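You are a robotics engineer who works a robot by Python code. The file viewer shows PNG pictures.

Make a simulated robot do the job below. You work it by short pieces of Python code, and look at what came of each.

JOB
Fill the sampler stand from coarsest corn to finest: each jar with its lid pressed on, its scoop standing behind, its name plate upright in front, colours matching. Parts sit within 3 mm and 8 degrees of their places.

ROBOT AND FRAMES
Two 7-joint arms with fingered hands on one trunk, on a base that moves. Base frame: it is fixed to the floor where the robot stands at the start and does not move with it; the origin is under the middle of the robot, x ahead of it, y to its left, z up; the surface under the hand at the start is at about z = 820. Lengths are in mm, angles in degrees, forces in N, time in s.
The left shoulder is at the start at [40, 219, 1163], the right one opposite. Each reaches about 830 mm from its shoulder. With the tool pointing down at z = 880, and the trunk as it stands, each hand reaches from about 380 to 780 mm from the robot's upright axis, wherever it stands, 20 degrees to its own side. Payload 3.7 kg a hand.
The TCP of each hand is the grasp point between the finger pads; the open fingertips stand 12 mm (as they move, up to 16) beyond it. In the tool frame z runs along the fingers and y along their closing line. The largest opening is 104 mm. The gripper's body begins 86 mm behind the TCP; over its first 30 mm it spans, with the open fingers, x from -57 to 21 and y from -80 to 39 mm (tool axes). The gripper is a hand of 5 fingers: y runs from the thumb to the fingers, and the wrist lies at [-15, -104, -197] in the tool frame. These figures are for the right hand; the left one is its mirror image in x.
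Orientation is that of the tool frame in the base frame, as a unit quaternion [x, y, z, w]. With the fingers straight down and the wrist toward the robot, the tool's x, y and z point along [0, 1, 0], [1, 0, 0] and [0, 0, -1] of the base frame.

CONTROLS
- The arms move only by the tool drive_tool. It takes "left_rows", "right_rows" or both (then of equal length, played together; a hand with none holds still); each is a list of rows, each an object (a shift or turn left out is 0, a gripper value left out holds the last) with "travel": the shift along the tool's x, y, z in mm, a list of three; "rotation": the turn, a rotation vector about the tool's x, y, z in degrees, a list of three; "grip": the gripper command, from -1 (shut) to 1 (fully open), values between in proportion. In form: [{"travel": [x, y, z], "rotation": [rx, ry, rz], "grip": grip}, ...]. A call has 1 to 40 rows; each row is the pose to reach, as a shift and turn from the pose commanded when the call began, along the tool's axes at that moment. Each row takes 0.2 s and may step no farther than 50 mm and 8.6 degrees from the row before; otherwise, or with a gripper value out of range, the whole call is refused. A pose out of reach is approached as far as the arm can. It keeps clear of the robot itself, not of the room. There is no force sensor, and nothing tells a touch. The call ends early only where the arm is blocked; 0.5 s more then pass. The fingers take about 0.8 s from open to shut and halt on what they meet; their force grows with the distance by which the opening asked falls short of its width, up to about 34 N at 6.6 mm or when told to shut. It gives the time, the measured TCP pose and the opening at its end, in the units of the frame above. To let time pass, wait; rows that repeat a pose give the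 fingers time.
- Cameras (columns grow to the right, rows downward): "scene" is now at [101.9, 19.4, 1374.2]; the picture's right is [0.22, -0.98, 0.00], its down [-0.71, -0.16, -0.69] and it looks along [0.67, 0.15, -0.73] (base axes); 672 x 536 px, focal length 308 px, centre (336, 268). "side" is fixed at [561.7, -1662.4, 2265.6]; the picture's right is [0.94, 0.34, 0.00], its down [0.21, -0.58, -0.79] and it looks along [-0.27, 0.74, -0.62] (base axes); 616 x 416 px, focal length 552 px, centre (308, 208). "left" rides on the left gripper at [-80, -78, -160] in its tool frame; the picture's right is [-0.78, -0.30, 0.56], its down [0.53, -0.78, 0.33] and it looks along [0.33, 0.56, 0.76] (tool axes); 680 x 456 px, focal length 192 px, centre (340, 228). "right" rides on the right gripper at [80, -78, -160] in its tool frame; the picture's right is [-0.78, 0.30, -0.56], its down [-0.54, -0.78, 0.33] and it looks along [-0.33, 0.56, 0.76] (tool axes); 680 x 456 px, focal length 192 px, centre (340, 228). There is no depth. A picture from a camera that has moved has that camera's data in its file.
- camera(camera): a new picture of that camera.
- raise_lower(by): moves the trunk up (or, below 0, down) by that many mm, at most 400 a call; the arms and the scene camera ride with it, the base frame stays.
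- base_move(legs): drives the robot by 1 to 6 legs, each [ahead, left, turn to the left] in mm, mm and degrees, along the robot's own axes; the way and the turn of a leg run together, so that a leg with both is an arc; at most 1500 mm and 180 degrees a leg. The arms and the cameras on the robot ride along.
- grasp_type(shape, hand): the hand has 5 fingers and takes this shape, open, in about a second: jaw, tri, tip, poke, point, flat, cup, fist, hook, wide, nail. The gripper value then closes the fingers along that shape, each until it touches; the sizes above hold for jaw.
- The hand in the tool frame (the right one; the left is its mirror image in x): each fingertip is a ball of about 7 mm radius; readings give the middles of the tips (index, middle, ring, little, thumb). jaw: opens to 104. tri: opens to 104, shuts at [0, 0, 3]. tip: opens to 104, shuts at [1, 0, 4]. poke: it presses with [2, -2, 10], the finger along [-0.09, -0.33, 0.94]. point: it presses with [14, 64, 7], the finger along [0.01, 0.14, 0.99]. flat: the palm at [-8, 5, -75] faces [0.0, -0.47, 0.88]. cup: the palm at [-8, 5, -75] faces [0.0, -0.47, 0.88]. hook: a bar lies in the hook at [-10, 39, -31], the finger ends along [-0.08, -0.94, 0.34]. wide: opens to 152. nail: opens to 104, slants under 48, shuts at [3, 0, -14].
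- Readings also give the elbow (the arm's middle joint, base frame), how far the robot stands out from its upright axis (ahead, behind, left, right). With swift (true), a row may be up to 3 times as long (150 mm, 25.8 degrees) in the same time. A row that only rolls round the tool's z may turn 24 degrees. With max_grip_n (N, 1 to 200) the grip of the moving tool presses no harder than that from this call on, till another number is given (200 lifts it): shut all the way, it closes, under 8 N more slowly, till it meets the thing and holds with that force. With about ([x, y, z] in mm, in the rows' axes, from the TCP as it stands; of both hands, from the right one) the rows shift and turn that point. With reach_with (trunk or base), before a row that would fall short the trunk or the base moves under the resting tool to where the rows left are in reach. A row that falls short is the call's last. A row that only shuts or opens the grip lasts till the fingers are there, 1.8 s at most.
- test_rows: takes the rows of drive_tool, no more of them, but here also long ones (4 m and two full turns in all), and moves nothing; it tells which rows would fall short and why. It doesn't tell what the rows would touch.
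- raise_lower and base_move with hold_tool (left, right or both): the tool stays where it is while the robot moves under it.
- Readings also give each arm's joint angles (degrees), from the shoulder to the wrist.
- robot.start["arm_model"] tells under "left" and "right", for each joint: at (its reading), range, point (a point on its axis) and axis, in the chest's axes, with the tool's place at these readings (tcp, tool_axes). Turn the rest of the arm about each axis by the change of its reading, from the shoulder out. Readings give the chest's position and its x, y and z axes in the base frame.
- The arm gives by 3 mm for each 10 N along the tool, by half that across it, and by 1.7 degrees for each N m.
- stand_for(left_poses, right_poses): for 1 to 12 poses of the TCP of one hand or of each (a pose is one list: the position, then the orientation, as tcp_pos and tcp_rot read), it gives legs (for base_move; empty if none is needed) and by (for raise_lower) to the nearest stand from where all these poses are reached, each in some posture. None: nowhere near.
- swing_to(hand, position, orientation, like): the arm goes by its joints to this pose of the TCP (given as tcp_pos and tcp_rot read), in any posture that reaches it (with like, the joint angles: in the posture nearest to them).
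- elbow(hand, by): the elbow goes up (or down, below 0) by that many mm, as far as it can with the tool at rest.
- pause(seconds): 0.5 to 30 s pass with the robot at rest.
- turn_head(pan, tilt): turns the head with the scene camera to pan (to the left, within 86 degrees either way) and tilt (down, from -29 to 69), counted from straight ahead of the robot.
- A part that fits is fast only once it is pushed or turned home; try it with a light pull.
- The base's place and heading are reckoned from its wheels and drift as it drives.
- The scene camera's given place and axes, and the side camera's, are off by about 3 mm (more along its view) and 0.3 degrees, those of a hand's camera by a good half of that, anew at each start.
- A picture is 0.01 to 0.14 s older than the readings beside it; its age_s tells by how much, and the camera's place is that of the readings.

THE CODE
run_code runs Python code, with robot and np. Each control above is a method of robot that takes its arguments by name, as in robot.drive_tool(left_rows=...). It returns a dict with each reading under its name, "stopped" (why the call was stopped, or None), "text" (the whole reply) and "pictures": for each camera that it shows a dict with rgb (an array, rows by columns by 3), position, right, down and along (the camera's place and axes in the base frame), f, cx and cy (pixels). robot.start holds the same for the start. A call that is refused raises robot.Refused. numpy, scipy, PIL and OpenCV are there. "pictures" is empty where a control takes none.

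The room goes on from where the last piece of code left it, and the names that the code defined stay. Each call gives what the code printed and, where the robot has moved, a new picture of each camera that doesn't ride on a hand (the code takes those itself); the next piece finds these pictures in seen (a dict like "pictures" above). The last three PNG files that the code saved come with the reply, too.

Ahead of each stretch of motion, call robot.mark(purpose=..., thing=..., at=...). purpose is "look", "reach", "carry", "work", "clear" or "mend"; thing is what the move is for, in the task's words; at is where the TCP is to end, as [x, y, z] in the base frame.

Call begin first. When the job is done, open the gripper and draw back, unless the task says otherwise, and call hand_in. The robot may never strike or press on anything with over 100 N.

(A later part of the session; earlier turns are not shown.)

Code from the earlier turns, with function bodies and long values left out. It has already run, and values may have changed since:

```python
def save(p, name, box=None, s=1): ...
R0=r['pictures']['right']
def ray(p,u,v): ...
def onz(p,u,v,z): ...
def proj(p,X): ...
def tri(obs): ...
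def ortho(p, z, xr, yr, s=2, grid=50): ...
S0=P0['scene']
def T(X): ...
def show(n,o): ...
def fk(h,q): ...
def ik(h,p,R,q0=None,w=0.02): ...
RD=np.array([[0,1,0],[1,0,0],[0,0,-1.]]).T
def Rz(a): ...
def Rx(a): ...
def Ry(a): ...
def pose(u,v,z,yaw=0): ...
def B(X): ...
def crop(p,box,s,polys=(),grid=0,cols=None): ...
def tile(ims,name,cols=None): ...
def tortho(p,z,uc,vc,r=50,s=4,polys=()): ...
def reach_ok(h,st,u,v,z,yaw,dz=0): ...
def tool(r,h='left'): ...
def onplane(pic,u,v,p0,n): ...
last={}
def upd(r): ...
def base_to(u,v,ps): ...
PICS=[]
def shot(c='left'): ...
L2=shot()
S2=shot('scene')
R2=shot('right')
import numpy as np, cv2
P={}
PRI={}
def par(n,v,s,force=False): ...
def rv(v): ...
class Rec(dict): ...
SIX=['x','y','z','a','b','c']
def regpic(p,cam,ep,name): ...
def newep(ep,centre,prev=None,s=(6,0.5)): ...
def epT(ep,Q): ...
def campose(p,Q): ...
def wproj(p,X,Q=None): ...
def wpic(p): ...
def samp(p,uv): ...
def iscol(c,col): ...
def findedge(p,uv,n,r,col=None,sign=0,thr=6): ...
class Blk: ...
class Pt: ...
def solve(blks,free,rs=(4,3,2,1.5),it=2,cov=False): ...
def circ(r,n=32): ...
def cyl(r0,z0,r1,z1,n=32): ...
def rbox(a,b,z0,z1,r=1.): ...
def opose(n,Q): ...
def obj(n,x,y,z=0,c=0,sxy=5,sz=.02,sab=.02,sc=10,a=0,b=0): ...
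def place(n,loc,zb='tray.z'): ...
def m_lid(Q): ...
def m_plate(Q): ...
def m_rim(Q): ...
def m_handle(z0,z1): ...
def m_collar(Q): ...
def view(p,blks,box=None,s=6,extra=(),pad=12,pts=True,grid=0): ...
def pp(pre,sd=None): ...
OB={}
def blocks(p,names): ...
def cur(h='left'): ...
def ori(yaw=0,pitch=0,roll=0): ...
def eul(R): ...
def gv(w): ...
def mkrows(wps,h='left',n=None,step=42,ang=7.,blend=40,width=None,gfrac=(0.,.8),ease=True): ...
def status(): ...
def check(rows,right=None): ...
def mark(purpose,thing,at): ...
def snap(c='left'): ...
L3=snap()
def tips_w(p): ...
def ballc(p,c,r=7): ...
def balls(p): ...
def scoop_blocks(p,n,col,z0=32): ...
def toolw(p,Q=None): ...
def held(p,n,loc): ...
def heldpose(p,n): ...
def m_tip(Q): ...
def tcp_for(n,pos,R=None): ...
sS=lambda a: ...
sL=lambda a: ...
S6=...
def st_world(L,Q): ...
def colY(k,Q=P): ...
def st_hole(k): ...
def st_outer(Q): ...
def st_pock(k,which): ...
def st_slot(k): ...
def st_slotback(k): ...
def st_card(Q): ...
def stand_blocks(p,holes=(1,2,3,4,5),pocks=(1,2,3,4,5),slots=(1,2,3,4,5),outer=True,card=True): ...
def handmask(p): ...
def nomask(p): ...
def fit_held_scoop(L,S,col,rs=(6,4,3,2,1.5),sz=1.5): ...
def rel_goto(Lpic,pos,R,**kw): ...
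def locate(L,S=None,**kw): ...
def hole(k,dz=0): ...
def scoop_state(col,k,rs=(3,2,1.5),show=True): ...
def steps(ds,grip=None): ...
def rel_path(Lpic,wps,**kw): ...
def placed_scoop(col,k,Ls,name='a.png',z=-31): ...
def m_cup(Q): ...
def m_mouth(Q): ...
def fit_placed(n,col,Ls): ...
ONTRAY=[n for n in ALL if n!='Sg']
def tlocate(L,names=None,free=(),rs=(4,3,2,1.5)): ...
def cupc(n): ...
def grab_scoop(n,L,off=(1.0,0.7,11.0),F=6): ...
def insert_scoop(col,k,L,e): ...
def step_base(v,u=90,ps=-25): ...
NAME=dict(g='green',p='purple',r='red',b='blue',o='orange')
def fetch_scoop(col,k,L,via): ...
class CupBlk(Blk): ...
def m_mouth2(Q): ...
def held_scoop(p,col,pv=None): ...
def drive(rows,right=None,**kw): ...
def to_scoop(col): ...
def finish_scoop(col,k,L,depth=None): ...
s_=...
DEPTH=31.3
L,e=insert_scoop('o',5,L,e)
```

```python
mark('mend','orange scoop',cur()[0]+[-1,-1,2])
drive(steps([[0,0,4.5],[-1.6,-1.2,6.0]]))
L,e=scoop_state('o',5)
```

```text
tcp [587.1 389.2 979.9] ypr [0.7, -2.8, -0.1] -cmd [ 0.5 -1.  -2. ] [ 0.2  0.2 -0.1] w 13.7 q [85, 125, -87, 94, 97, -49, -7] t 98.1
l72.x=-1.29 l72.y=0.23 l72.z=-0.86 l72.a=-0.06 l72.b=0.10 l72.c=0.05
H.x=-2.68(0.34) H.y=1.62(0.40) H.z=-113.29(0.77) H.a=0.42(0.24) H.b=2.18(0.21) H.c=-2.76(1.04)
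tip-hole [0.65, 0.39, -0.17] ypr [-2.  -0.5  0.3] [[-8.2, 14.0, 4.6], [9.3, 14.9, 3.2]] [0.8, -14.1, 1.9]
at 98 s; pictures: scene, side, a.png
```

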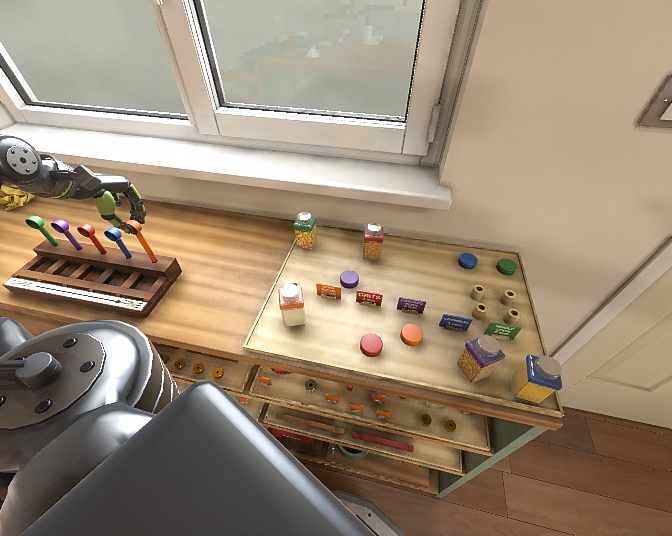

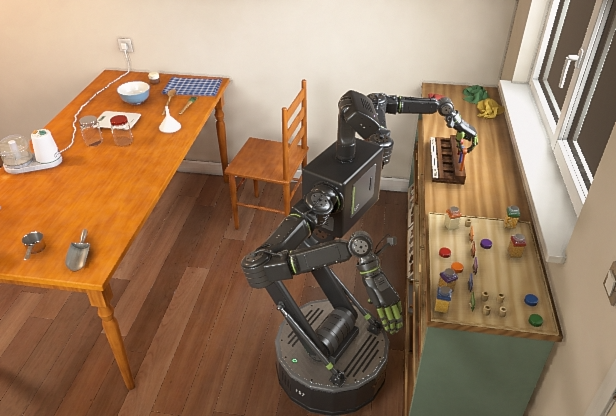

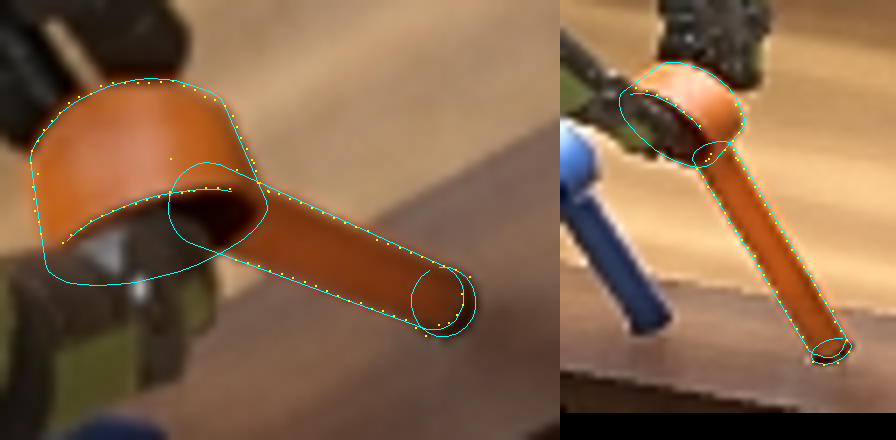

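```python
mark('carry','orange scoop',hole(5,82))
drive(steps([[-.4,-.6,-1],[-.4,-.6,-3.5],[-.4,-.6,-6.5]]))
L,e=scoop_state('o',5)
if np.hypot(*e[:2])<1.3 and e[2]<-2.5: L,e=finish_scoop('o',5,L)
```

```text
tcp [585.7 389.3 975.4] ypr [0.7, -2.8, -0.0] -cmd [-0.5 -0.1  0. ] [ 0.3  0.1 -0.1] w 13.6 q [85, 125, -88, 94, 97, -48, -6] t 99.0
l74.x=-0.64 l74.y=0.54 l74.z=-0.69 l74.a=-0.03 l74.b=0.11 l74.c=0.05
H.x=-2.70(0.33) H.y=1.88(0.37) H.z=-113.13(0.68) H.a=0.66(0.21) H.b=2.17(0.19) H.c=-3.07(1.06)
tip-hole [-0.64, -0.62, -5.89] ypr [-2.3 -0.4  0.6] [[-8.2, 14.0, 4.6], [9.3, 14.9, 3.2]] [0.8, -14.1, 1.9]
tcp [587.7 389.3 951. ] ypr [3.7, -2.7, -0.5] -cmd [-0.  -1.7  1. ] [ 0.2 -0.2 -0.1] w 13.6 q [85, 125, -92, 95, 94, -43, -2] t 100.3
l76.x=-0.77 l76.y=-0.22 l76.z=-2.03 l76.a=-0.09 l76.b=0.17 l76.c=-0.04
H.x=-4.32(0.43) H.y=1.96(0.45) H.z=-113.11(0.71) H.a=0.91(0.28) H.b=2.99(0.25) H.c=-2.05(1.08)
tip-hole [-0.81, -0.6, -30.76] ypr [1.7 0.5 0.1] [[-8.2, 14.0, 4.6], [9.3, 14.9, 3.2]] [0.1, -13.8, 3.4]
tcp [587.5 389.4 951.1] ypr [3.7, -2.7, -0.5] -cmd [-0.2 -1.6  1.1] [ 0.2 -0.2 -0.1] w 30.3 q [85, 125, -92, 95, 94, -43, -2] t 101.8
l78.x=-0.66 l78.y=-0.16 l78.z=-1.99 l78.a=-0.07 l78.b=0.16 l78.c=-0.04
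So.x=588.70(0.42) So.y=391.40(0.49) So.z=10.51(0.64) So.a=0.35(0.34) So.b=0.36(0.27) So.c=2.67(0.80)
depth 31.7
at 102 s; pictures: scene, side, a.png, b.png
```

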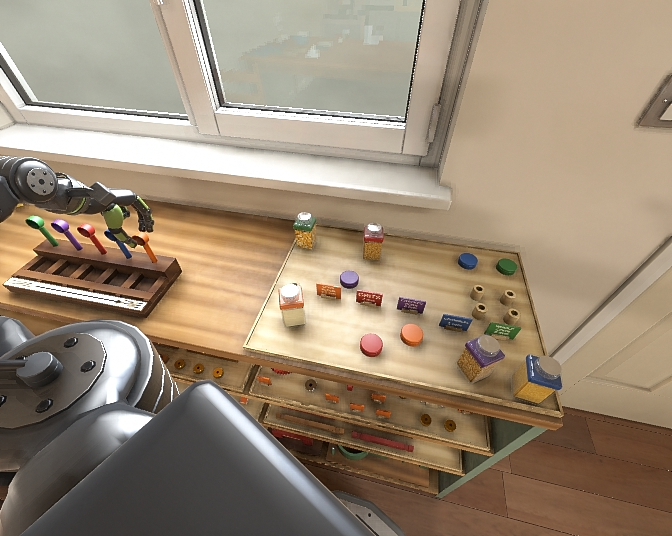

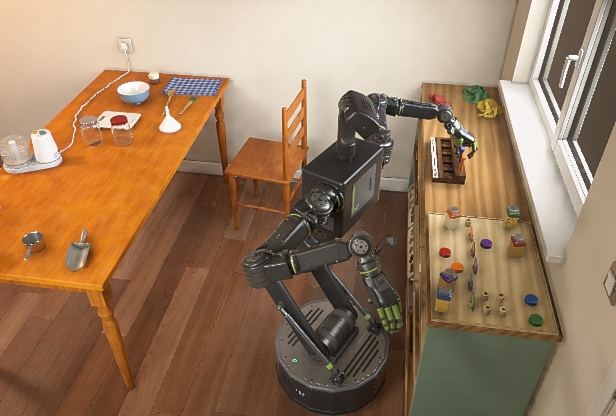

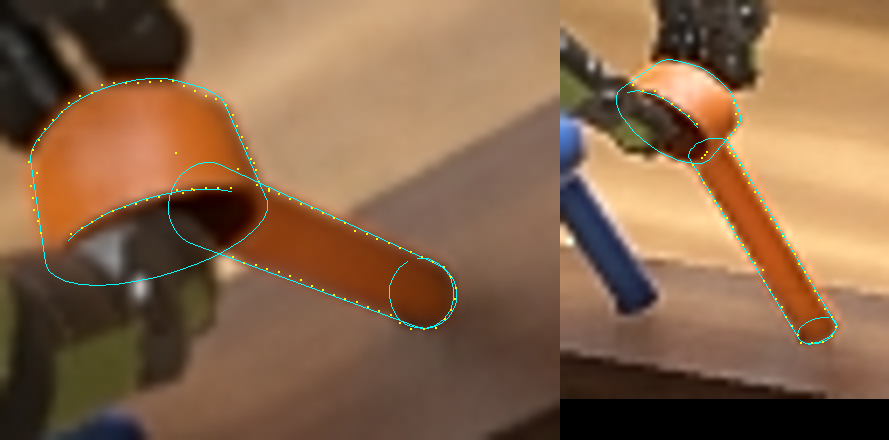

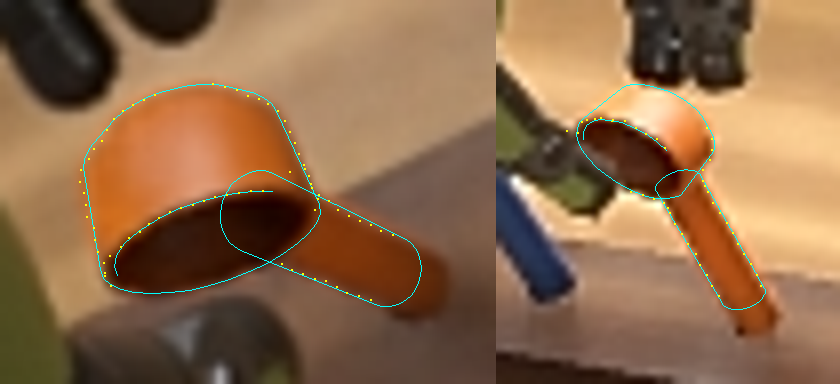

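```python
def go(wps,**kw):
    rows=mkrows(wps,**{**dict(step=46,blend=30),**kw}); t=robot.test_rows(left_rows=rows)['text']
    if not t.startswith('every'): print(t); return False
    drive(rows); return True
p,R=cur(); mark('reach','green name plate',[586.3,-382.5,861])
go([(p+[0,0,48],None),(p+[0,-90,52],ori(0)),([586,-300,985],None),([587,-382,900],None)],width=20,gfrac=(.3,.8))
L=snap(); b=tlocate(L); view(L,b,(300,200,460,330),7,balls(L)).save('a.png')
```

```text
tcp [ 587.  -379.6  899.7] ypr [-0.0, 0.5, 0.0] -cmd [-1.4  0.9 -2.3] [ 0.3  0.3 -0.1] w 19.0 q [79, 8, -87, 83, 43, -95, 98] t 107.3
l80.x=0.56 l80.y=0.53 l80.z=0.62 l80.a=0.05 l80.b=-0.04 l80.c=-0.06
tool [ 586.  -380.3  899.4] [0.1 0.4 0.1]
at 107 s; pictures: scene, side, a.png
```

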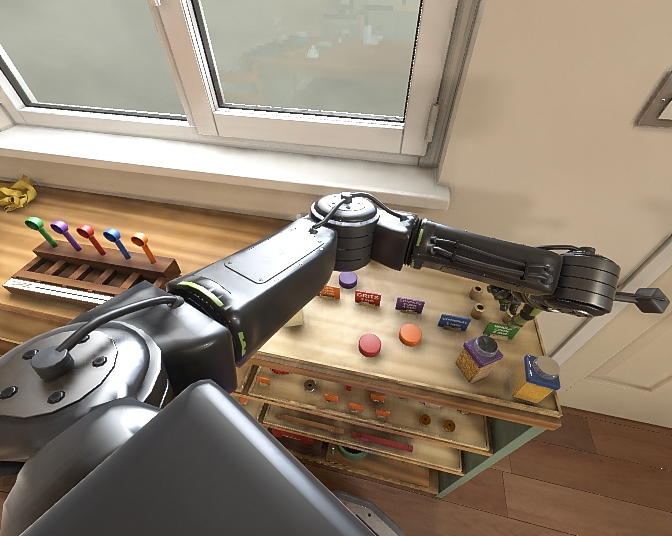

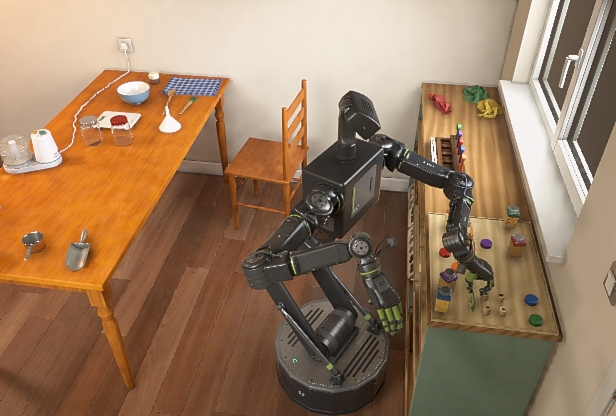

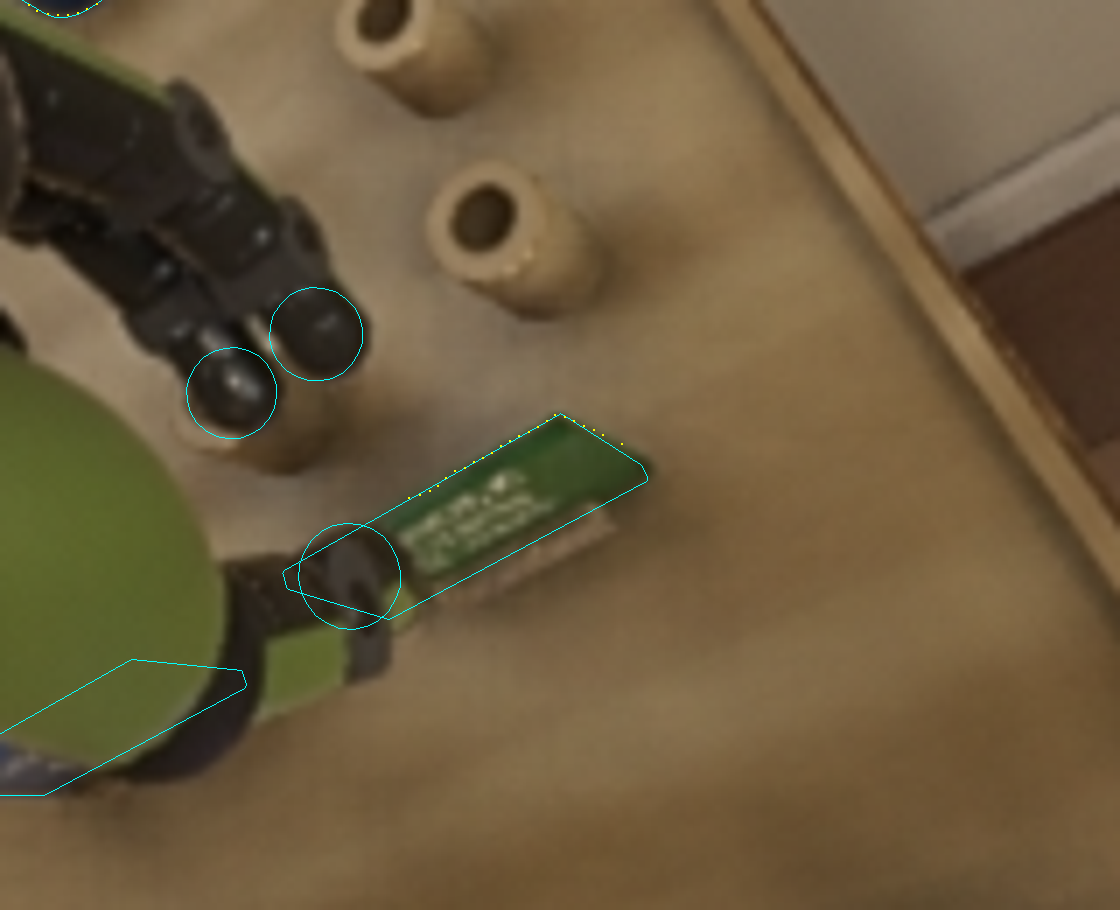

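```python
PRI['pl.z']=(P['tray.z'],.3); P['pl.z']=P['tray.z']; P['pl.h']=38; PRI['pl.h']=(38,1.5)
class PlateBlk(Blk):
    def meas(s,r):
        Blk.meas(s,r)
        if len(s.i):
            V=m_plate(P); X=V[s.i]+(V[s.j]-V[s.i])*s.t[:,None]
            ok=~((X[:,2]<1)&(np.abs(X[:,1])<20)); s.i,s.j,s.t,s.n,s.e=s.i[ok],s.j[ok],s.t[ok],s.n[ok],s.e[ok]
def blocks(p,names): return [(PlateBlk if n[0]=='P' else Blk)(p,fn,kind,col=n[1]) for n in names for fn,kind in OB[n]]
tp=[q for q in PICS if q['cam']=='left' and 'nm' in q and 'mask' in q and q['tcp'][0][1]<300]+[L2,L3,R2,R0,S2,S0,S6]
bb=[]
for q in tp: bb+=blocks(q,['Po','Pr','Pp','Pb','Pg'])
sd=solve(bb,lambda k:k.split('.')[0] in('pl','Po','Pr','Pp','Pb','Pg'),rs=(2,1.5)); pp('pl.',sd)
for n in ('Po','Pr','Pp','Pb','Pg'): pp(n+'.')
def platetop(n):
    t,R=opose(n,P); return t+R@[0,0,P['pl.h']]+[0,0,P['pl.z']]
def grab_plate(n,L,off=(0.8,8,-3.5),F=8):
    tgt=platetop(n)+off
    drive(rel_goto(L,tgt,ori(P[n+'.c']),n=4))
    L=snap(); b=tlocate(L); e=tgt-toolw(L)[0]; print('err',e)
    if np.abs(e).max()>4: return None
    rows=steps([e]) if (abs(e[0])>.6 or np.abs(e).max()>1.5) else []
    rows.append(dict(rows[-1] if rows else {},grip=-1.0))
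    drive(rows,max_grip_n=F); print(last['left_fingertips'])
    L2_=snap(); ONTRAY.remove(n); tlocate(L2_)
    obj('H',*(opose(n,P)[0]-toolw(L2_)[0])[:2],P['pl.z']-toolw(L2_)[0][2],sxy=3,sz=.7,sab=5,sc=5); pp('H.')
    return L,L2_
res=grab_plate('Pg',L)
if res:
    mark('carry','green name plate',[491,670,872])
    drive(mkrows([(cur()[0]+[0,0,35],None)],n=4))
    L=snap(); S=snap('scene'); tlocate(L)
    hb=[Blk(L,held(L,'H',m_plate),'hull',col='g')]; hb[0].meas(3)
    tile([view(q,[],(318,230,400,300),5,balls(q)) for q in res]+[view(L,hb,(318,230,400,300),8)],'a.png')
```

```text
pl.t=3.33(0.04) pl.w=55.47(0.10) pl.h=38.41(0.21) pl.z=826.14(0.18)
Po.x=608.03 Po.y=-21.07 Po.z=-0.00 Po.a=-0.00 Po.b=-3.70 Po.c=0.48
Pr.x=608.33 Pr.y=-111.19 Pr.z=-0.00 Pr.a=-0.41 Pr.b=-0.29 Pr.c=-0.02
Pp.x=608.33 Pp.y=-201.34 Pp.z=-0.00 Pp.a=-0.06 Pp.b=0.05 Pp.c=0.02
Pb.x=583.95 Pb.y=-291.11 Pb.z=0.00 Pb.a=0.08 Pb.b=0.56 Pb.c=-0.30
Pg.x=582.43 Pg.y=-380.91 Pg.z=0.00 Pg.a=0.09 Pg.b=3.33 Pg.c=0.44
tcp [ 585.9 -373.8  861.7] ypr [0.6, -0.1, -0.1] -cmd [-2.1 -0.4 -1.8] [0.2 0.1 0.1] w 19.0 q [76, 9, -90, 83, 40, -92, 101] t 108.5
l81.x=-0.16 l81.y=1.56 l81.z=1.26 l81.a=0.12 l81.b=-0.19 l81.c=-0.06
tool [ 586.  -373.   860.8] [ 0.6 -0.2 -0. ]
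err [-0.5 -0.   0.2]
tcp [ 585.7 -373.9  861.8] ypr [0.6, -0.1, -0.1] -cmd [-2.3 -0.5 -1.7] [0.2 0.1 0.1] w 0.0 q [76, 9, -90, 83, 40, -92, 101] t 109.6
[[-8.9, 4.7, 4.9], [9.2, 7.2, 4.3], [25.2, -6.9, -56.2], [35.7, -7.4, -63.0], [0.0, -8.4, 4.0]]
l82.x=-0.32 l82.y=1.56 l82.z=1.26 l82.a=0.12 l82.b=-0.18 l82.c=-0.05
tool [ 585.8 -373.   861. ] [ 0.6 -0.2 -0.1]
H.x=-3.36 H.y=-7.88 H.z=-34.82 H.a=0.00 H.b=0.00 H.c=0.00
tcp [ 586.  -372.7  894.8] ypr [0.6, -0.1, -0.1] -cmd [-2.   0.6 -3.7] [0.2 0.1 0.1] w 0.0 q [78, 10, -88, 85, 42, -96, 99] t 110.9
l83.x=-1.00 l83.y=0.74 l83.z=-0.16 l83.a=0.09 l83.b=-0.07 l83.c=-0.07
tool [ 585.7 -372.9  894.9] [ 0.6 -0.1 -0.1]
at 111 s; pictures: scene, side, a.png
```

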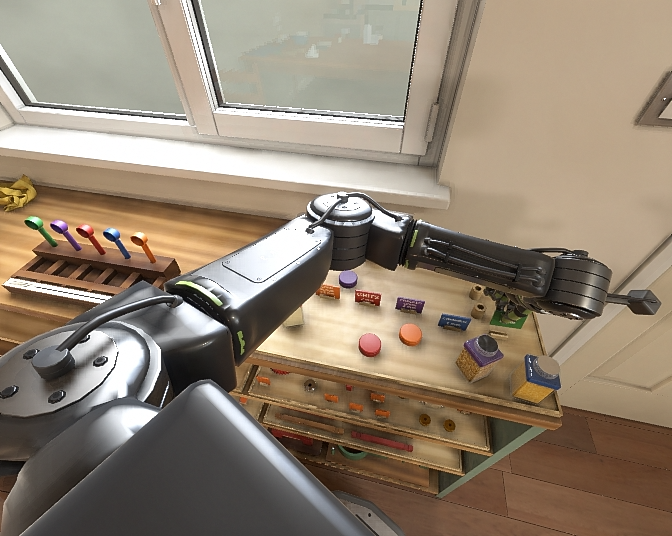

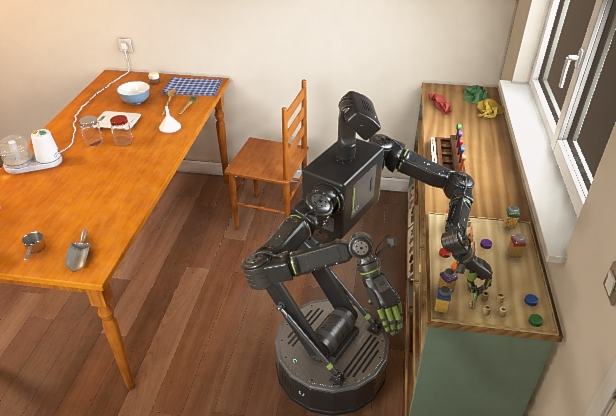

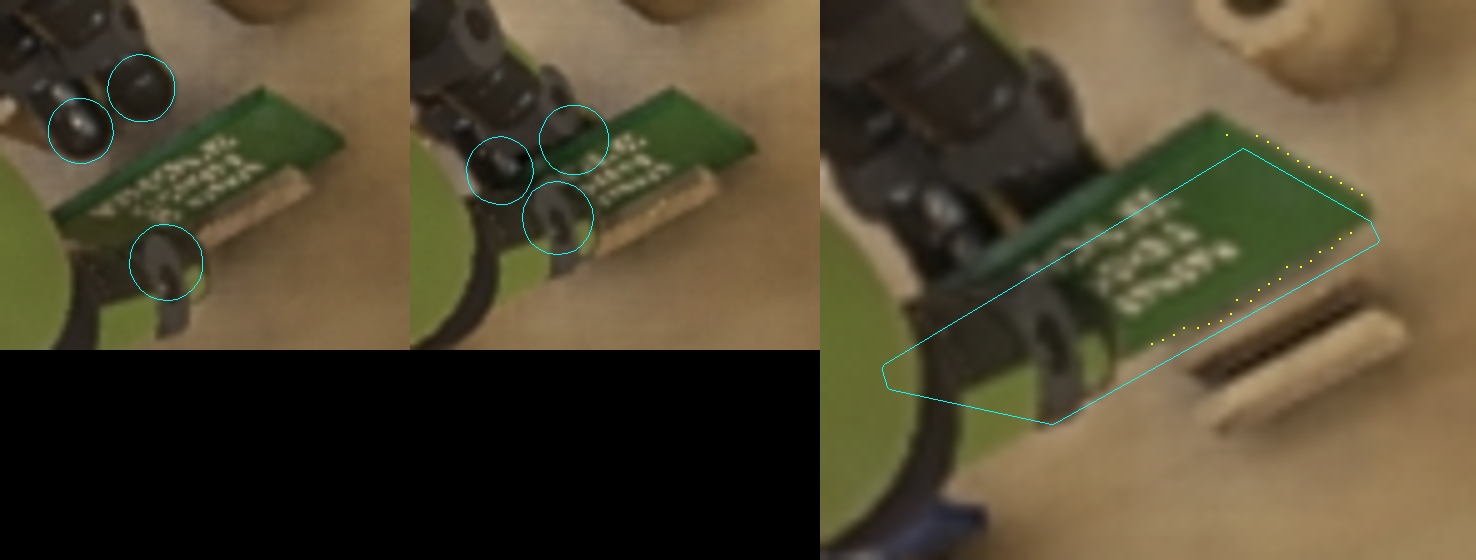

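```python
TMASK=np.zeros((456,680),'u1'); cv2.fillPoly(TMASK,[np.array([[250,230],[322,250],[331,264],[342,263],[350,264],[357,269],[358,280],[351,287],[335,291],[318,310],[250,310]])],1); TMASK=TMASK>0
def tmask(p):
    q=dict(p); q['mask']=TMASK; return q
def fit_held_plate(L,S,col,rs=(5,4,3,2,1.5),sz=.6,extra=()):
    for k,s in zip(SIX,(3,2,sz,2,6,4)): PRI['H.'+k]=(P['H.'+k],s)
    Lm=tmask(L); b=[Blk(Lm,held(L,'H',m_plate),'hull',col=col,sig=.4)]
    if S is not None: b.append(Blk(S,held(L,'H',m_plate),'hull',col=col,sig=.8))
    sd=solve(b,lambda k:k.startswith('H.') or k in extra,rs=rs); pp('H.',sd)
    return b,[view(Lm,b,(325,235,405,295),10)]+([view(S,b,None,9,pad=14)] if S is not None else [])
P['H.x']=-1.5;P['H.b']=4
b,ims=fit_held_plate(L,None,'g'); tile(ims,'a.png')
def slot(k,dz=0): return st_world([P['sd.sx'],colY(k),P['sd.z2']+dz],P)
for vb in (-60,-30,0):
    print(vb,[ (n,*[np.round(x) for x in reach_ok('left',(90,vb,-25),*q)]) for n,q in dict(s1=(490,671,875,0),s1h=(490,671,930,0),s5=(494,399,875,0),Pb=(585,-283,861,0),Pbh=(585,-283,975,0),Jg=(770,80,920,55),Jp=(498,-323,920,0),Lp=(664,-56,835,-30),p1=(538,663,930,60)).items()])
```

```text
H.x=-1.94(0.31) H.y=-9.32(0.39) H.z=-34.81(0.60) H.a=-4.23(0.66) H.b=5.31(0.35) H.c=2.23(0.77)
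-60 [('s1', np.float16(0.0), np.float64(597.0)), ('s1h', np.float16(1.0), np.float64(591.0)), ('s5', np.float16(1.0), np.float64(352.0)), ('Pb', np.float16(1.0), np.float64(480.0)), ('Pbh', np.float16(1.0), np.float64(468.0)), ('Jg', np.float16(1.0), np.float64(495.0)), ('Jp', np.float16(1.0), np.float64(465.0)), ('Lp', np.float16(1.0), np.float64(401.0)), ('p1', np.float16(1.0), np.float64(527.0))]
-30 [('s1', np.float16(1.0), np.float64(568.0)), ('s1h', np.float16(1.0), np.float64(562.0)), ('s5', np.float16(1.0), np.float64(327.0)), ('Pb', np.float16(1.0), np.float64(504.0)), ('Pbh', np.float16(1.0), np.float64(493.0)), ('Jg', np.float16(1.0), np.float64(503.0)), ('Jp', np.float16(1.0), np.float64(493.0)), ('Lp', np.float16(1.0), np.float64(410.0)), ('p1', np.float16(1.0), np.float64(501.0))]
0 [('s1', np.float16(1.0), np.float64(540.0)), ('s1h', np.float16(1.0), np.float64(534.0)), ('s5', np.float16(1.0), np.float64(303.0)), ('Pb', np.float16(1.0), np.float64(529.0)), ('Pbh', np.float16(1.0), np.float64(519.0)), ('Jg', np.float16(1.0), np.float64(512.0)), ('Jp', np.float16(1.0), np.float64(521.0)), ('Lp', np.float16(1.0), np.float64(421.0)), ('p1', np.float16(1.0), np.float64(475.0))]
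at 111 s; pictures: a.png
```

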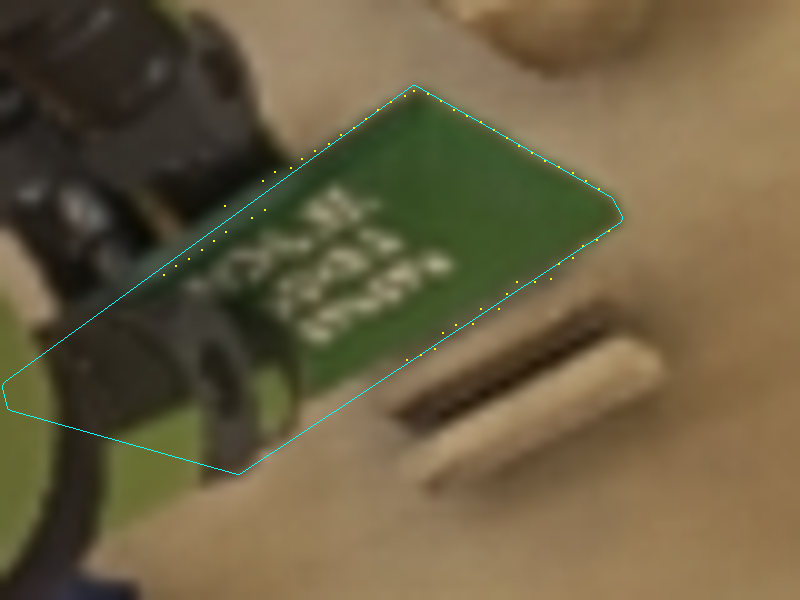

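```python
p,R=cur()
if go([([586,-360,978],None),([560,40,978],ori(.7,-4)),([491,270,955],None),([490,671-143,910],None)],blend=50):
    S=step_base(0)
    L=snap(); sb=locate(L,S)
    P['H.a']=0;P['H.c']=0;P['H.y']=-7.9;P['H.z']=-34.8
    tile([view(tmask(L),[],(325,235,425,305),9,[st_slot(1)(P)[[0,1,2,3,0]],held(L,'H',m_plate)(P)],grid=10),view(S,[],(40,225,110,305),8,grid=10)],'a.png'); view(L,sb,(330,100,680,340),4).save('b.png')
```

```text
left hand would fall short: row 12, 13, 14, 15, 16 (row 12: joint 4 at its end (1 is at the shoulder); short by 34.0 mm and 0.0 degrees; another posture of the arm reaches the last pose; with reach_with the robot looks for a place from which the rows are in reach)
left fingertips at the last pose, as now bent (base frame): [[385.0, 610.0, 907.0], [382.0, 628.0, 907.0], [360.0, 639.0, 975.0], [357.0, 651.0, 980.0], [369.0, 616.0, 907.0]]
at 111 s; pictures: scene, side
```

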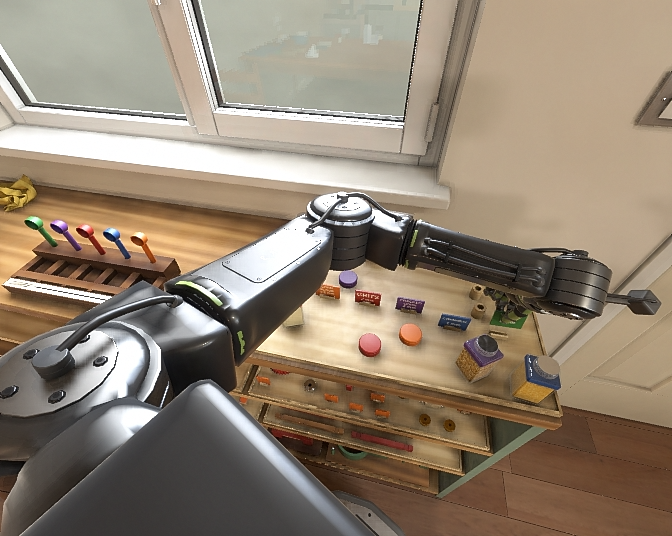

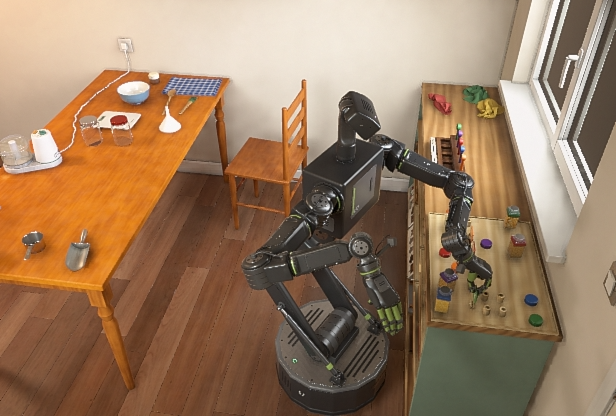

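```python
if go([([590,-360,975],None),([612,150,995],ori(.7,-4)),([492,350,985],None),([490,671-143,910],None)],blend=60):
    S=step_base(0)
    L=snap(); sb=locate(L,S)
    P['H.a']=0;P['H.c']=0;P['H.y']=-7.9;P['H.z']=-34.8
    tile([view(tmask(L),[],(325,235,425,305),9,[st_slot(1)(P)[[0,1,2,3,0]]]+list(held(L,'H',m_plate)(P)),grid=10),view(S,[],(40,225,110,305),8,grid=10)],'a.png'); view(L,sb,(330,100,680,340),4).save('b.png')
```

```text
tcp [493.8 526.2 910.6] ypr [0.4, -4.0, -0.2] -cmd [-0.1 -1.5  0.7] [ 0.1  0.2 -0.2] w 0.0 q [104, 131, -99, 67, 109, -57, -46] t 117.2
base [85.2 -0.8] -24.7 t 119.1
e4.u=-0.90 e4.v=0.94 e4.t=-0.31
tcp [491.1 671.7 910.2] ypr [0.78, -4.12, -0.32] w 0.0 q [104.3, 130.9, -99.3, 67.0, 109.3, -56.7, -46.4] elb [ 155.5  486.7 1116. ] t 119.1
l86.x=-0.23 l86.y=-0.20 l86.z=-0.78 l86.a=-0.03 l86.b=0.03 l86.c=0.05
at 119 s; pictures: scene, side, a.png, b.png
```

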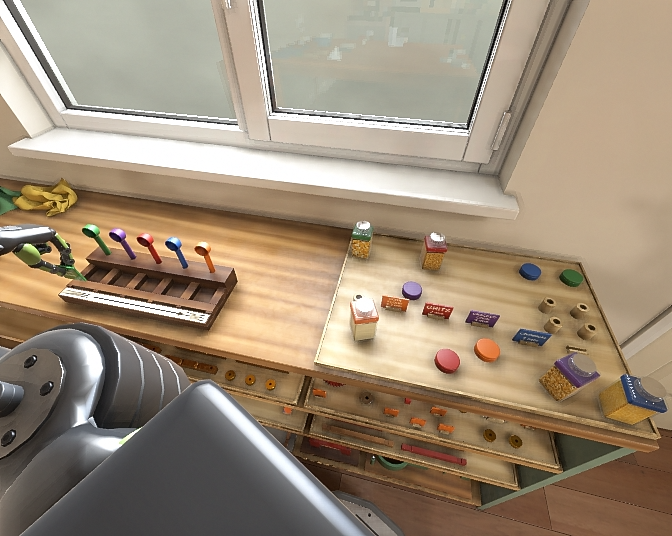

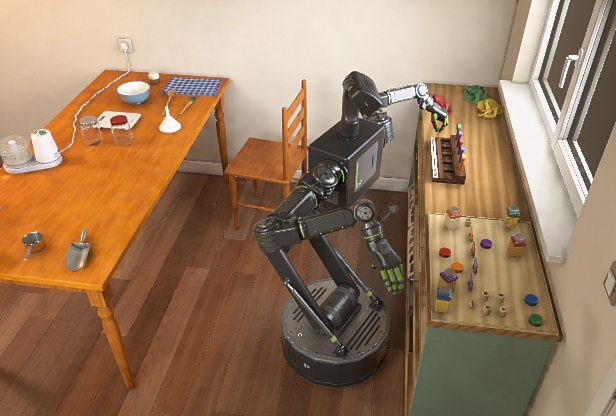

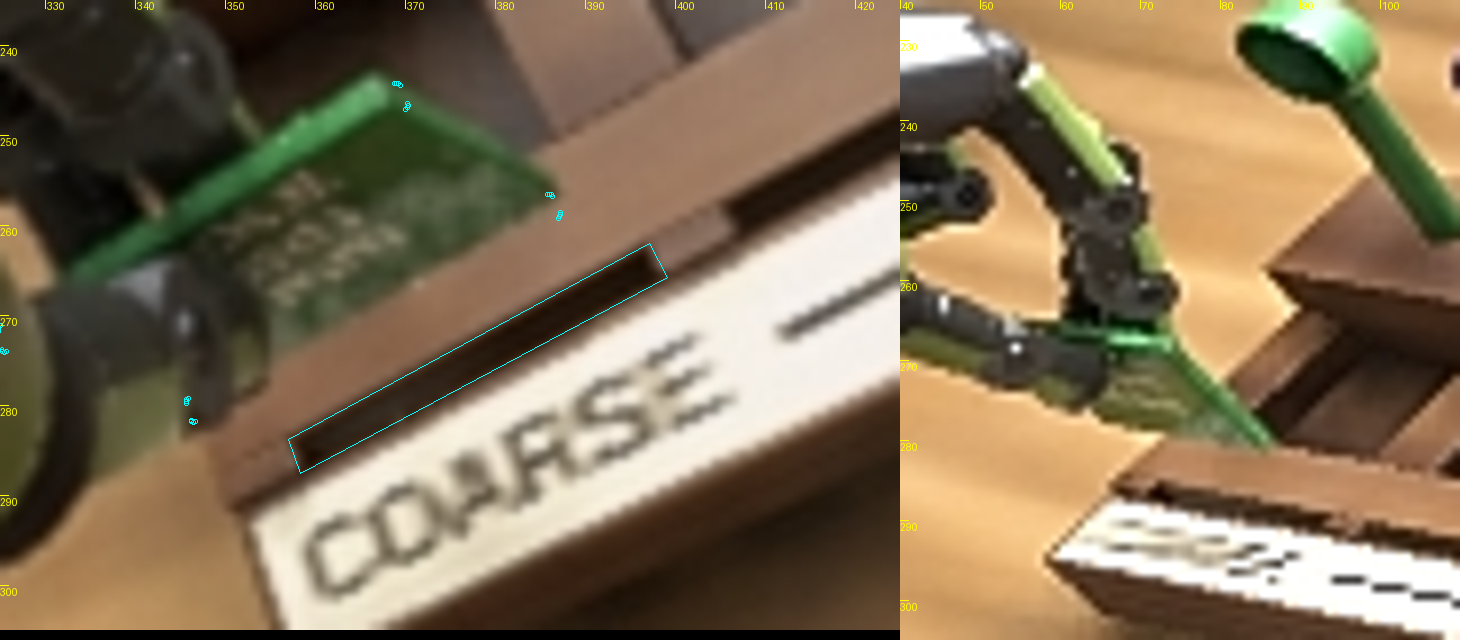

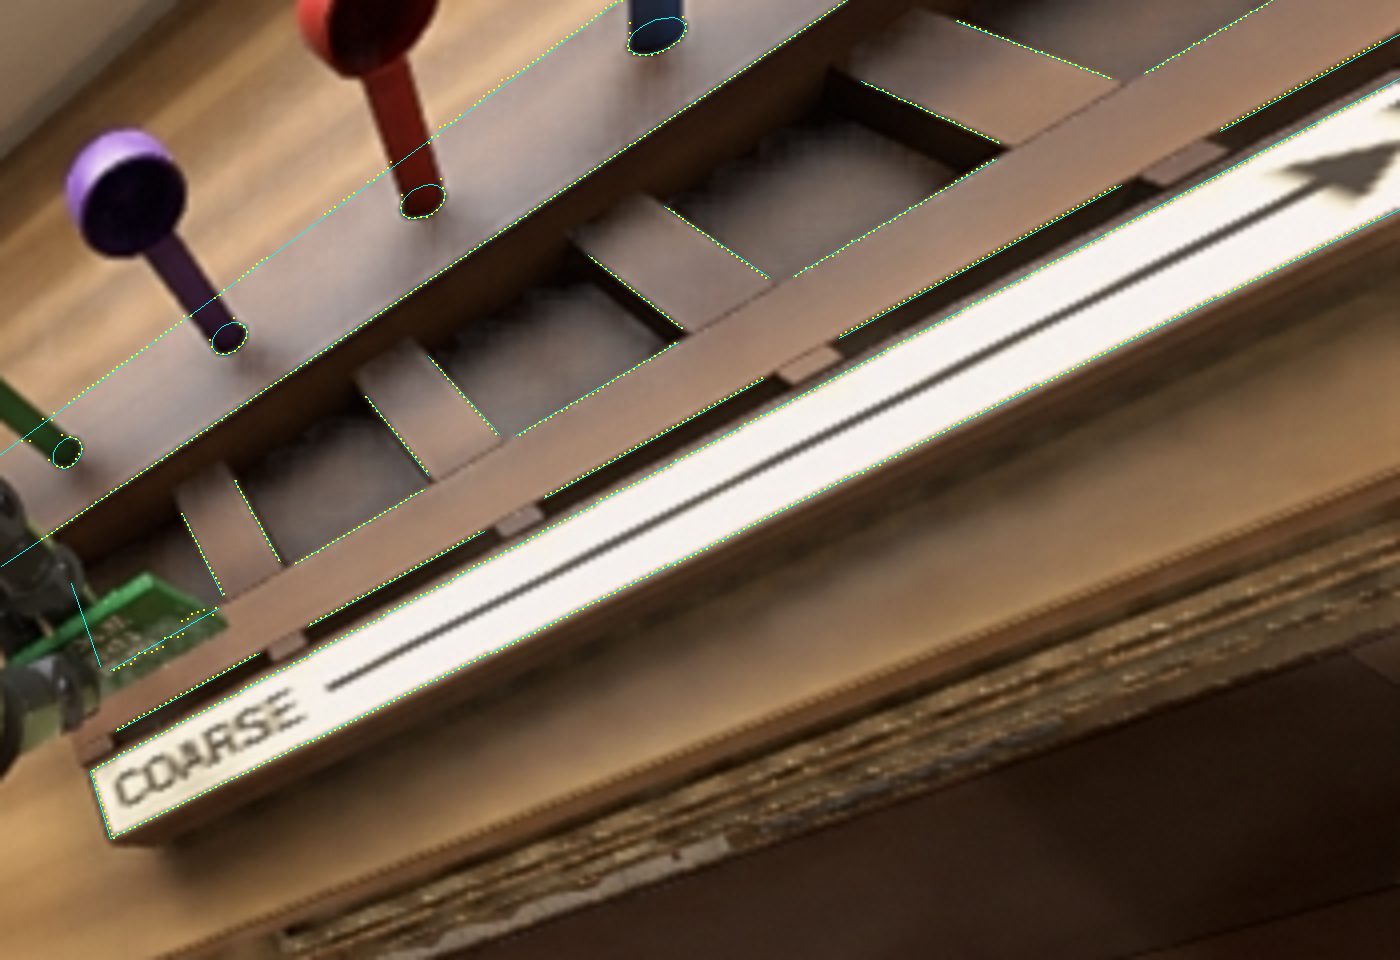

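```python
import matplotlib; matplotlib.use('Agg'); import matplotlib.pyplot as plt
fig,ax=plt.subplots(1,2,figsize=(13,4))
xs=np.arange(-104,-86,.2)
for k in (1,2,3,4):
    G=np.array([[x,colY(k)+y,P['sd.z2']] for x in xs for y in np.arange(-22,23,2)]); c=samp(L,wproj(L,st_world(G,P))).reshape(len(xs),-1,3).mean(1)
    ax[0].plot(xs,c.mean(1),label=str(k))
ax[0].legend(); ax[0].grid(); ax[0].set_ylim(0,140); ax[0].set_xticks(np.arange(-104,-86,1))
ys=np.arange(24,44,.2)
for k in (2,3,4):
    G=np.array([[x,colY(k)+y,P['sd.z2']] for y in ys for x in (-95.5,-95,-94.5)]); c=samp(L,wproj(L,st_world(G,P))).reshape(len(ys),-1,3).mean(1); ax[1].plot(ys,c.mean(1))
ax[1].grid(); ax[1].set_xticks(np.arange(24,44,1)); plt.tight_layout(); plt.savefig('b.png',dpi=80); plt.close()
def chroma(p,col):
    f=p['f32']; R_,G_,B_=f[...,0],f[...,1],f[...,2]
    c=dict(g=G_-R_,p=B_-G_,r=R_-1.4*G_,b=B_-R_,o=R_-B_)[col]; q=dict(p); q['f32']=np.repeat(c[...,None],3,-1)*1.0; q['mask']=TMASK if p['cam']=='left' else np.zeros(c.shape,bool); return q
def pl_seg(kind):
    def fn(Q):
        t,w,h=Q['pl.t']/2,Q['pl.w']/2,Q['pl.h']
        return np.array(dict(tb=[[t,w-16,h],[t,-w+1.5,h]],tf=[[-t,-w+1.5,h],[-t,4,h]],rb=[[t,-w,h-2],[t,-w,2]],bf=[[-t,-w+1.5,0],[-t,10,0]])[kind],float)
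    return fn
def plate_blocks(L,col,S=None,bottom=True):
    Lm=tmask(L); Lc=chroma(L,col)
    b=[Blk(Lm,held(L,'H',pl_seg('tb')),'segs',sign=-1,thr=10,sig=.5),Blk(Lm,held(L,'H',pl_seg('tf')),'segs',sign=1,thr=10,sig=.7),Blk(Lc,held(L,'H',pl_seg('rb')),'segs',sign=-1,thr=4,sig=.5)]
    if bottom: b.append(Blk(Lc,held(L,'H',pl_seg('bf')),'segs',sign=-1,thr=4,sig=.5))
    if S is not None: b.append(Blk(S,held(L,'H',m_plate),'hull',col=col,sig=1.))
    return b
def pview(b,box=(325,235,405,295),s=10,extra=()):
    q=b[0].p; cp=[]
    for x in b:
        if x.p['cam']=='left':
            y=Blk(q,x.fn,x.kind); y.i=x.i; y.e=getattr(x,'e',None); cp.append(y)
    return view(q,cp,box,s,extra)
for k,s in zip(SIX,(3,2,.6,2,6,4)): PRI['H.'+k]=(P['H.'+k],s)
PRI['pl.t']=(3.8,.5); P['pl.t']=3.8; PRI['pl.h']=(38.2,.3); PRI['pl.w']=(55.8,.2); P['pl.w']=55.8
b=plate_blocks(L,'g',S); sd=solve(b,lambda k:k.startswith('H.') or k=='pl.t',rs=(4,3,2,1.5,1.5)); pp('H.',sd); pp('pl.',sd)
tile([pview(b),view(S,b,None,9,pad=14)],'a.png')
```

```text
Traceback (most recent call last):
  File "code52", line 2, in <module>
    import matplotlib; matplotlib.use('Agg'); import matplotlib.pyplot as plt
    ^^^^^^^^^^^^^^^^^
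ModuleNotFoundError: No module named 'matplotlib'
at 119 s; pictures: none, as the robot has not moved
```

```python
xs=np.arange(-102,-89,.5); print(xs)
for k in (1,2,3,4):
    G=np.array([[x,colY(k)+y,P['sd.z2']] for x in xs for y in np.arange(-22,23,2)]); c=samp(L,wproj(L,st_world(G,P))).reshape(len(xs),-1,3).mean(1)
    print(k,c.mean(1).astype(int))
ys=np.arange(26,42.1,1); print(ys)
for k in (2,3,4):
    G=np.array([[x,colY(k)+y,P['sd.z2']] for y in ys for x in (-95.5,-95,-94.5)]); c=samp(L,wproj(L,st_world(G,P))).reshape(len(ys),-1,3).mean(1); print(k,c.mean(1).astype(int))
def chroma(p,col):
    f=p['f32']; R_,G_,B_=f[...,0],f[...,1],f[...,2]
    c=dict(g=G_-R_,p=B_-G_,r=R_-1.4*G_,b=B_-R_,o=R_-B_)[col]; q=dict(p); q['f32']=np.repeat(c[...,None],3,-1)*1.0; q['mask']=TMASK if p['cam']=='left' else np.zeros(c.shape,bool); return q
def pl_seg(kind):
    def fn(Q):
        t,w,h=Q['pl.t']/2,Q['pl.w']/2,Q['pl.h']
        return np.array(dict(tb=[[t,w-16,h],[t,-w+1.5,h]],tf=[[-t,-w+1.5,h],[-t,4,h]],rb=[[t,-w,h-2],[t,-w,2]],bf=[[-t,-w+1.5,0],[-t,10,0]])[kind],float)
    return fn
def plate_blocks(L,col,S=None,bottom=True):
    Lm=tmask(L); Lc=chroma(L,col)
    b=[Blk(Lm,held(L,'H',pl_seg('tb')),'segs',sign=-1,thr=10,sig=.5),Blk(Lm,held(L,'H',pl_seg('tf')),'segs',sign=-1,thr=10,sig=.7),Blk(Lc,held(L,'H',pl_seg('rb')),'segs',sign=-1,thr=4,sig=.5)]
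    if bottom: b.append(Blk(Lc,held(L,'H',pl_seg('bf')),'segs',sign=-1,thr=4,sig=.5))
    if S is not None: b.append(Blk(S,held(L,'H',m_plate),'hull',col=col,sig=1.))
    return b
def pview(b,box=(325,235,405,295),s=10,extra=()):
    q=b[0].p; cp=[]
    for x in b:
        if x.p['cam']=='left':
            y=Blk(q,x.fn,x.kind); y.i=x.i; y.e=getattr(x,'e',None); cp.append(y)
    return view(q,cp,box,s,extra)
for k,s in zip(SIX,(3,2,.6,2,6,4)): PRI['H.'+k]=(P['H.'+k],s)
PRI['pl.t']=(3.8,.5); P['pl.t']=3.8; PRI['pl.h']=(38.2,.3); PRI['pl.w']=(55.8,.2); P['pl.w']=55.8
b=plate_blocks(L,'g',S); sd=solve(b,lambda k:k.startswith('H.') or k=='pl.t',rs=(4,3,2,1.5,1.5)); pp('H.',sd); pp('pl.',sd)
tile([pview(b),view(S,b,None,9,pad=14)],'a.png')
```

```text
[-102.  -101.5 -101.  -100.5 -100.   -99.5  -99.   -98.5  -98.   -97.5  -97.   -96.5  -96.   -95.5  -95.   -94.5  -94.   -93.5  -93.   -92.5  -92.
  -91.5  -91.   -90.5  -90.   -89.5]
1 [233 225 205 175 142 113  91  71  54  41  33  30  30  30  29  27  28  33  46  63  82  98 108 112 113 112]
2 [239 232 216 188 158 135 116  92  67  46  32  27  27  27  26  24  24  31  47  71  98 121 133 136 136 134]
3 [240 234 217 183 149 128 114  91  64  42  31  28  28  28  27  25  24  28  44  71 103 128 140 142 141 139]
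4 [242 236 218 178 139 120 110  89  59  37  30  30  30  30  29  29  27  28  41  68 102 128 140 141 139 137]
[26. 27. 28. 29. 30. 31. 32. 33. 34. 35. 36. 37. 38. 39. 40. 41. 42.]
2 [ 21  23  46  86 110 114 113 111 111 112 112 114 112  88  45  17  16]
3 [ 27  25  42  97 124 121 119 120 119 120 120 120 119  89  44  35  37]
4 [ 41  40  53 117 138 134 136 136 136 135 136 138 137  92  28  20  24]
H.x=0.15(0.27) H.y=-8.92(0.49) H.z=-34.58(0.56) H.a=-3.23(0.85) H.b=4.66(0.33) H.c=-1.13(0.62)
pl.t=3.74(0.19) pl.w=55.80 pl.h=38.41 pl.z=826.14
at 119 s; pictures: a.png
```

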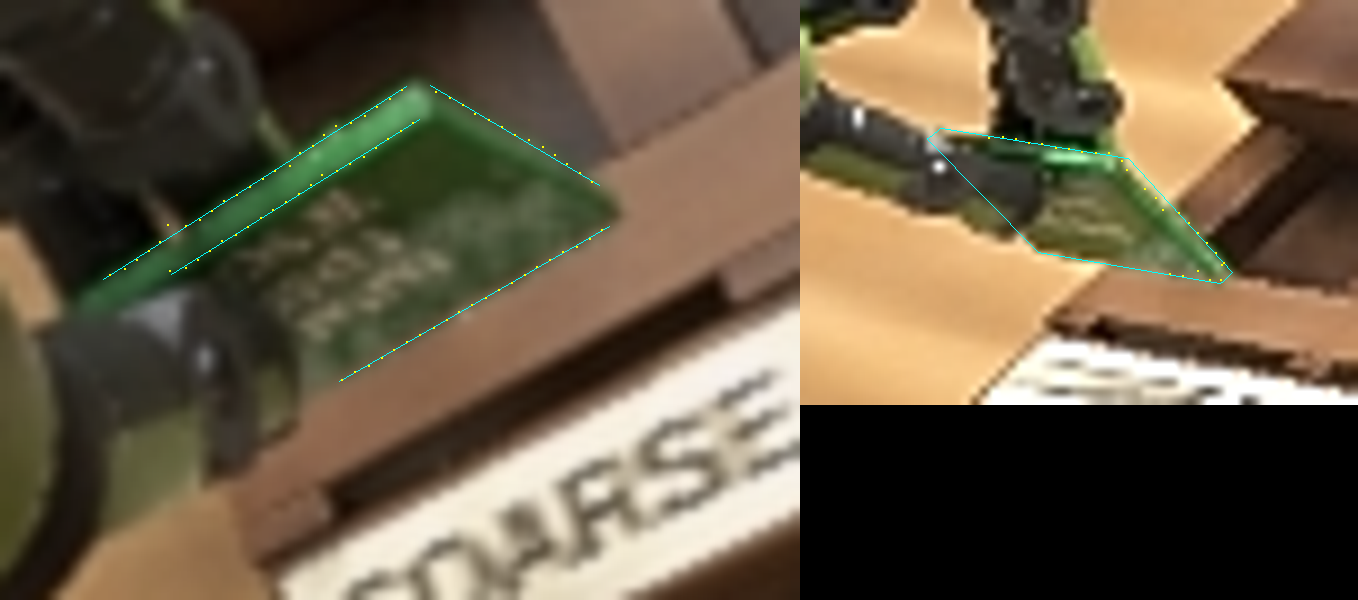

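```python
for k,v in dict(sx=-95.25,sw=5.6,sl=57.4).items(): P['sd.'+k]=v
P['pl.t']=3.85
def plate_state(col,k,rs=(3,2,1.5,1.5),show=True,sz=.5,bottom=True):
    L=snap(); S=snap('scene'); sb=locate(L,S,pocks=[j for j in range(1,6) if j!=k],slots=[j for j in range(k+1,6)])
    for n,s in zip(SIX,(2,2,sz,2,4,3)): PRI['H.'+n]=(P['H.'+n],s)
    b=plate_blocks(L,col,S,bottom); sd=solve(b,lambda q:q.startswith('H.'),rs=rs); pp('H.',sd)
    t,R=heldpose(L,'H'); e=(t-slot(k))@Rz(P['st.c']); print('plate-slot',e.round(2).tolist(),'ypr',(eul(R@RD)-[P['st.c'],0,0]).round(2).tolist())
    if show: tile([pview(b,extra=[st_slot(k)(P)[[0,1,2,3,0]]]),view(S,b,None,9,pad=14)],'a.png')
    return L,e
Rs=Rz(P['st.c'])
drive(rel_path(L,[tcp_for('H',slot(1,3.5),Rs)],n=4))
L,e=plate_state('g',1)
```

```text
tcp [487.4 668.8 887.5] ypr [1.6, -4.6, 3.1] -cmd [ 0.3 -0.5  0.3] [-0.2  0.2 -0.4] w 0.0 q [106, 134, -103, 72, 106, -50, -45] t 120.3
l87.x=-0.36 l87.y=-0.33 l87.z=-0.46 l87.a=0.08 l87.b=0.13 l87.c=0.03
H.x=-0.16(0.24) H.y=-9.56(0.48) H.z=-34.70(0.48) H.a=-4.21(0.84) H.b=5.44(0.32) H.c=-1.99(0.65)
plate-slot [-0.02, -1.77, 4.57] ypr [-1.08, 0.64, -1.24]
at 120 s; pictures: scene, side, a.png
```

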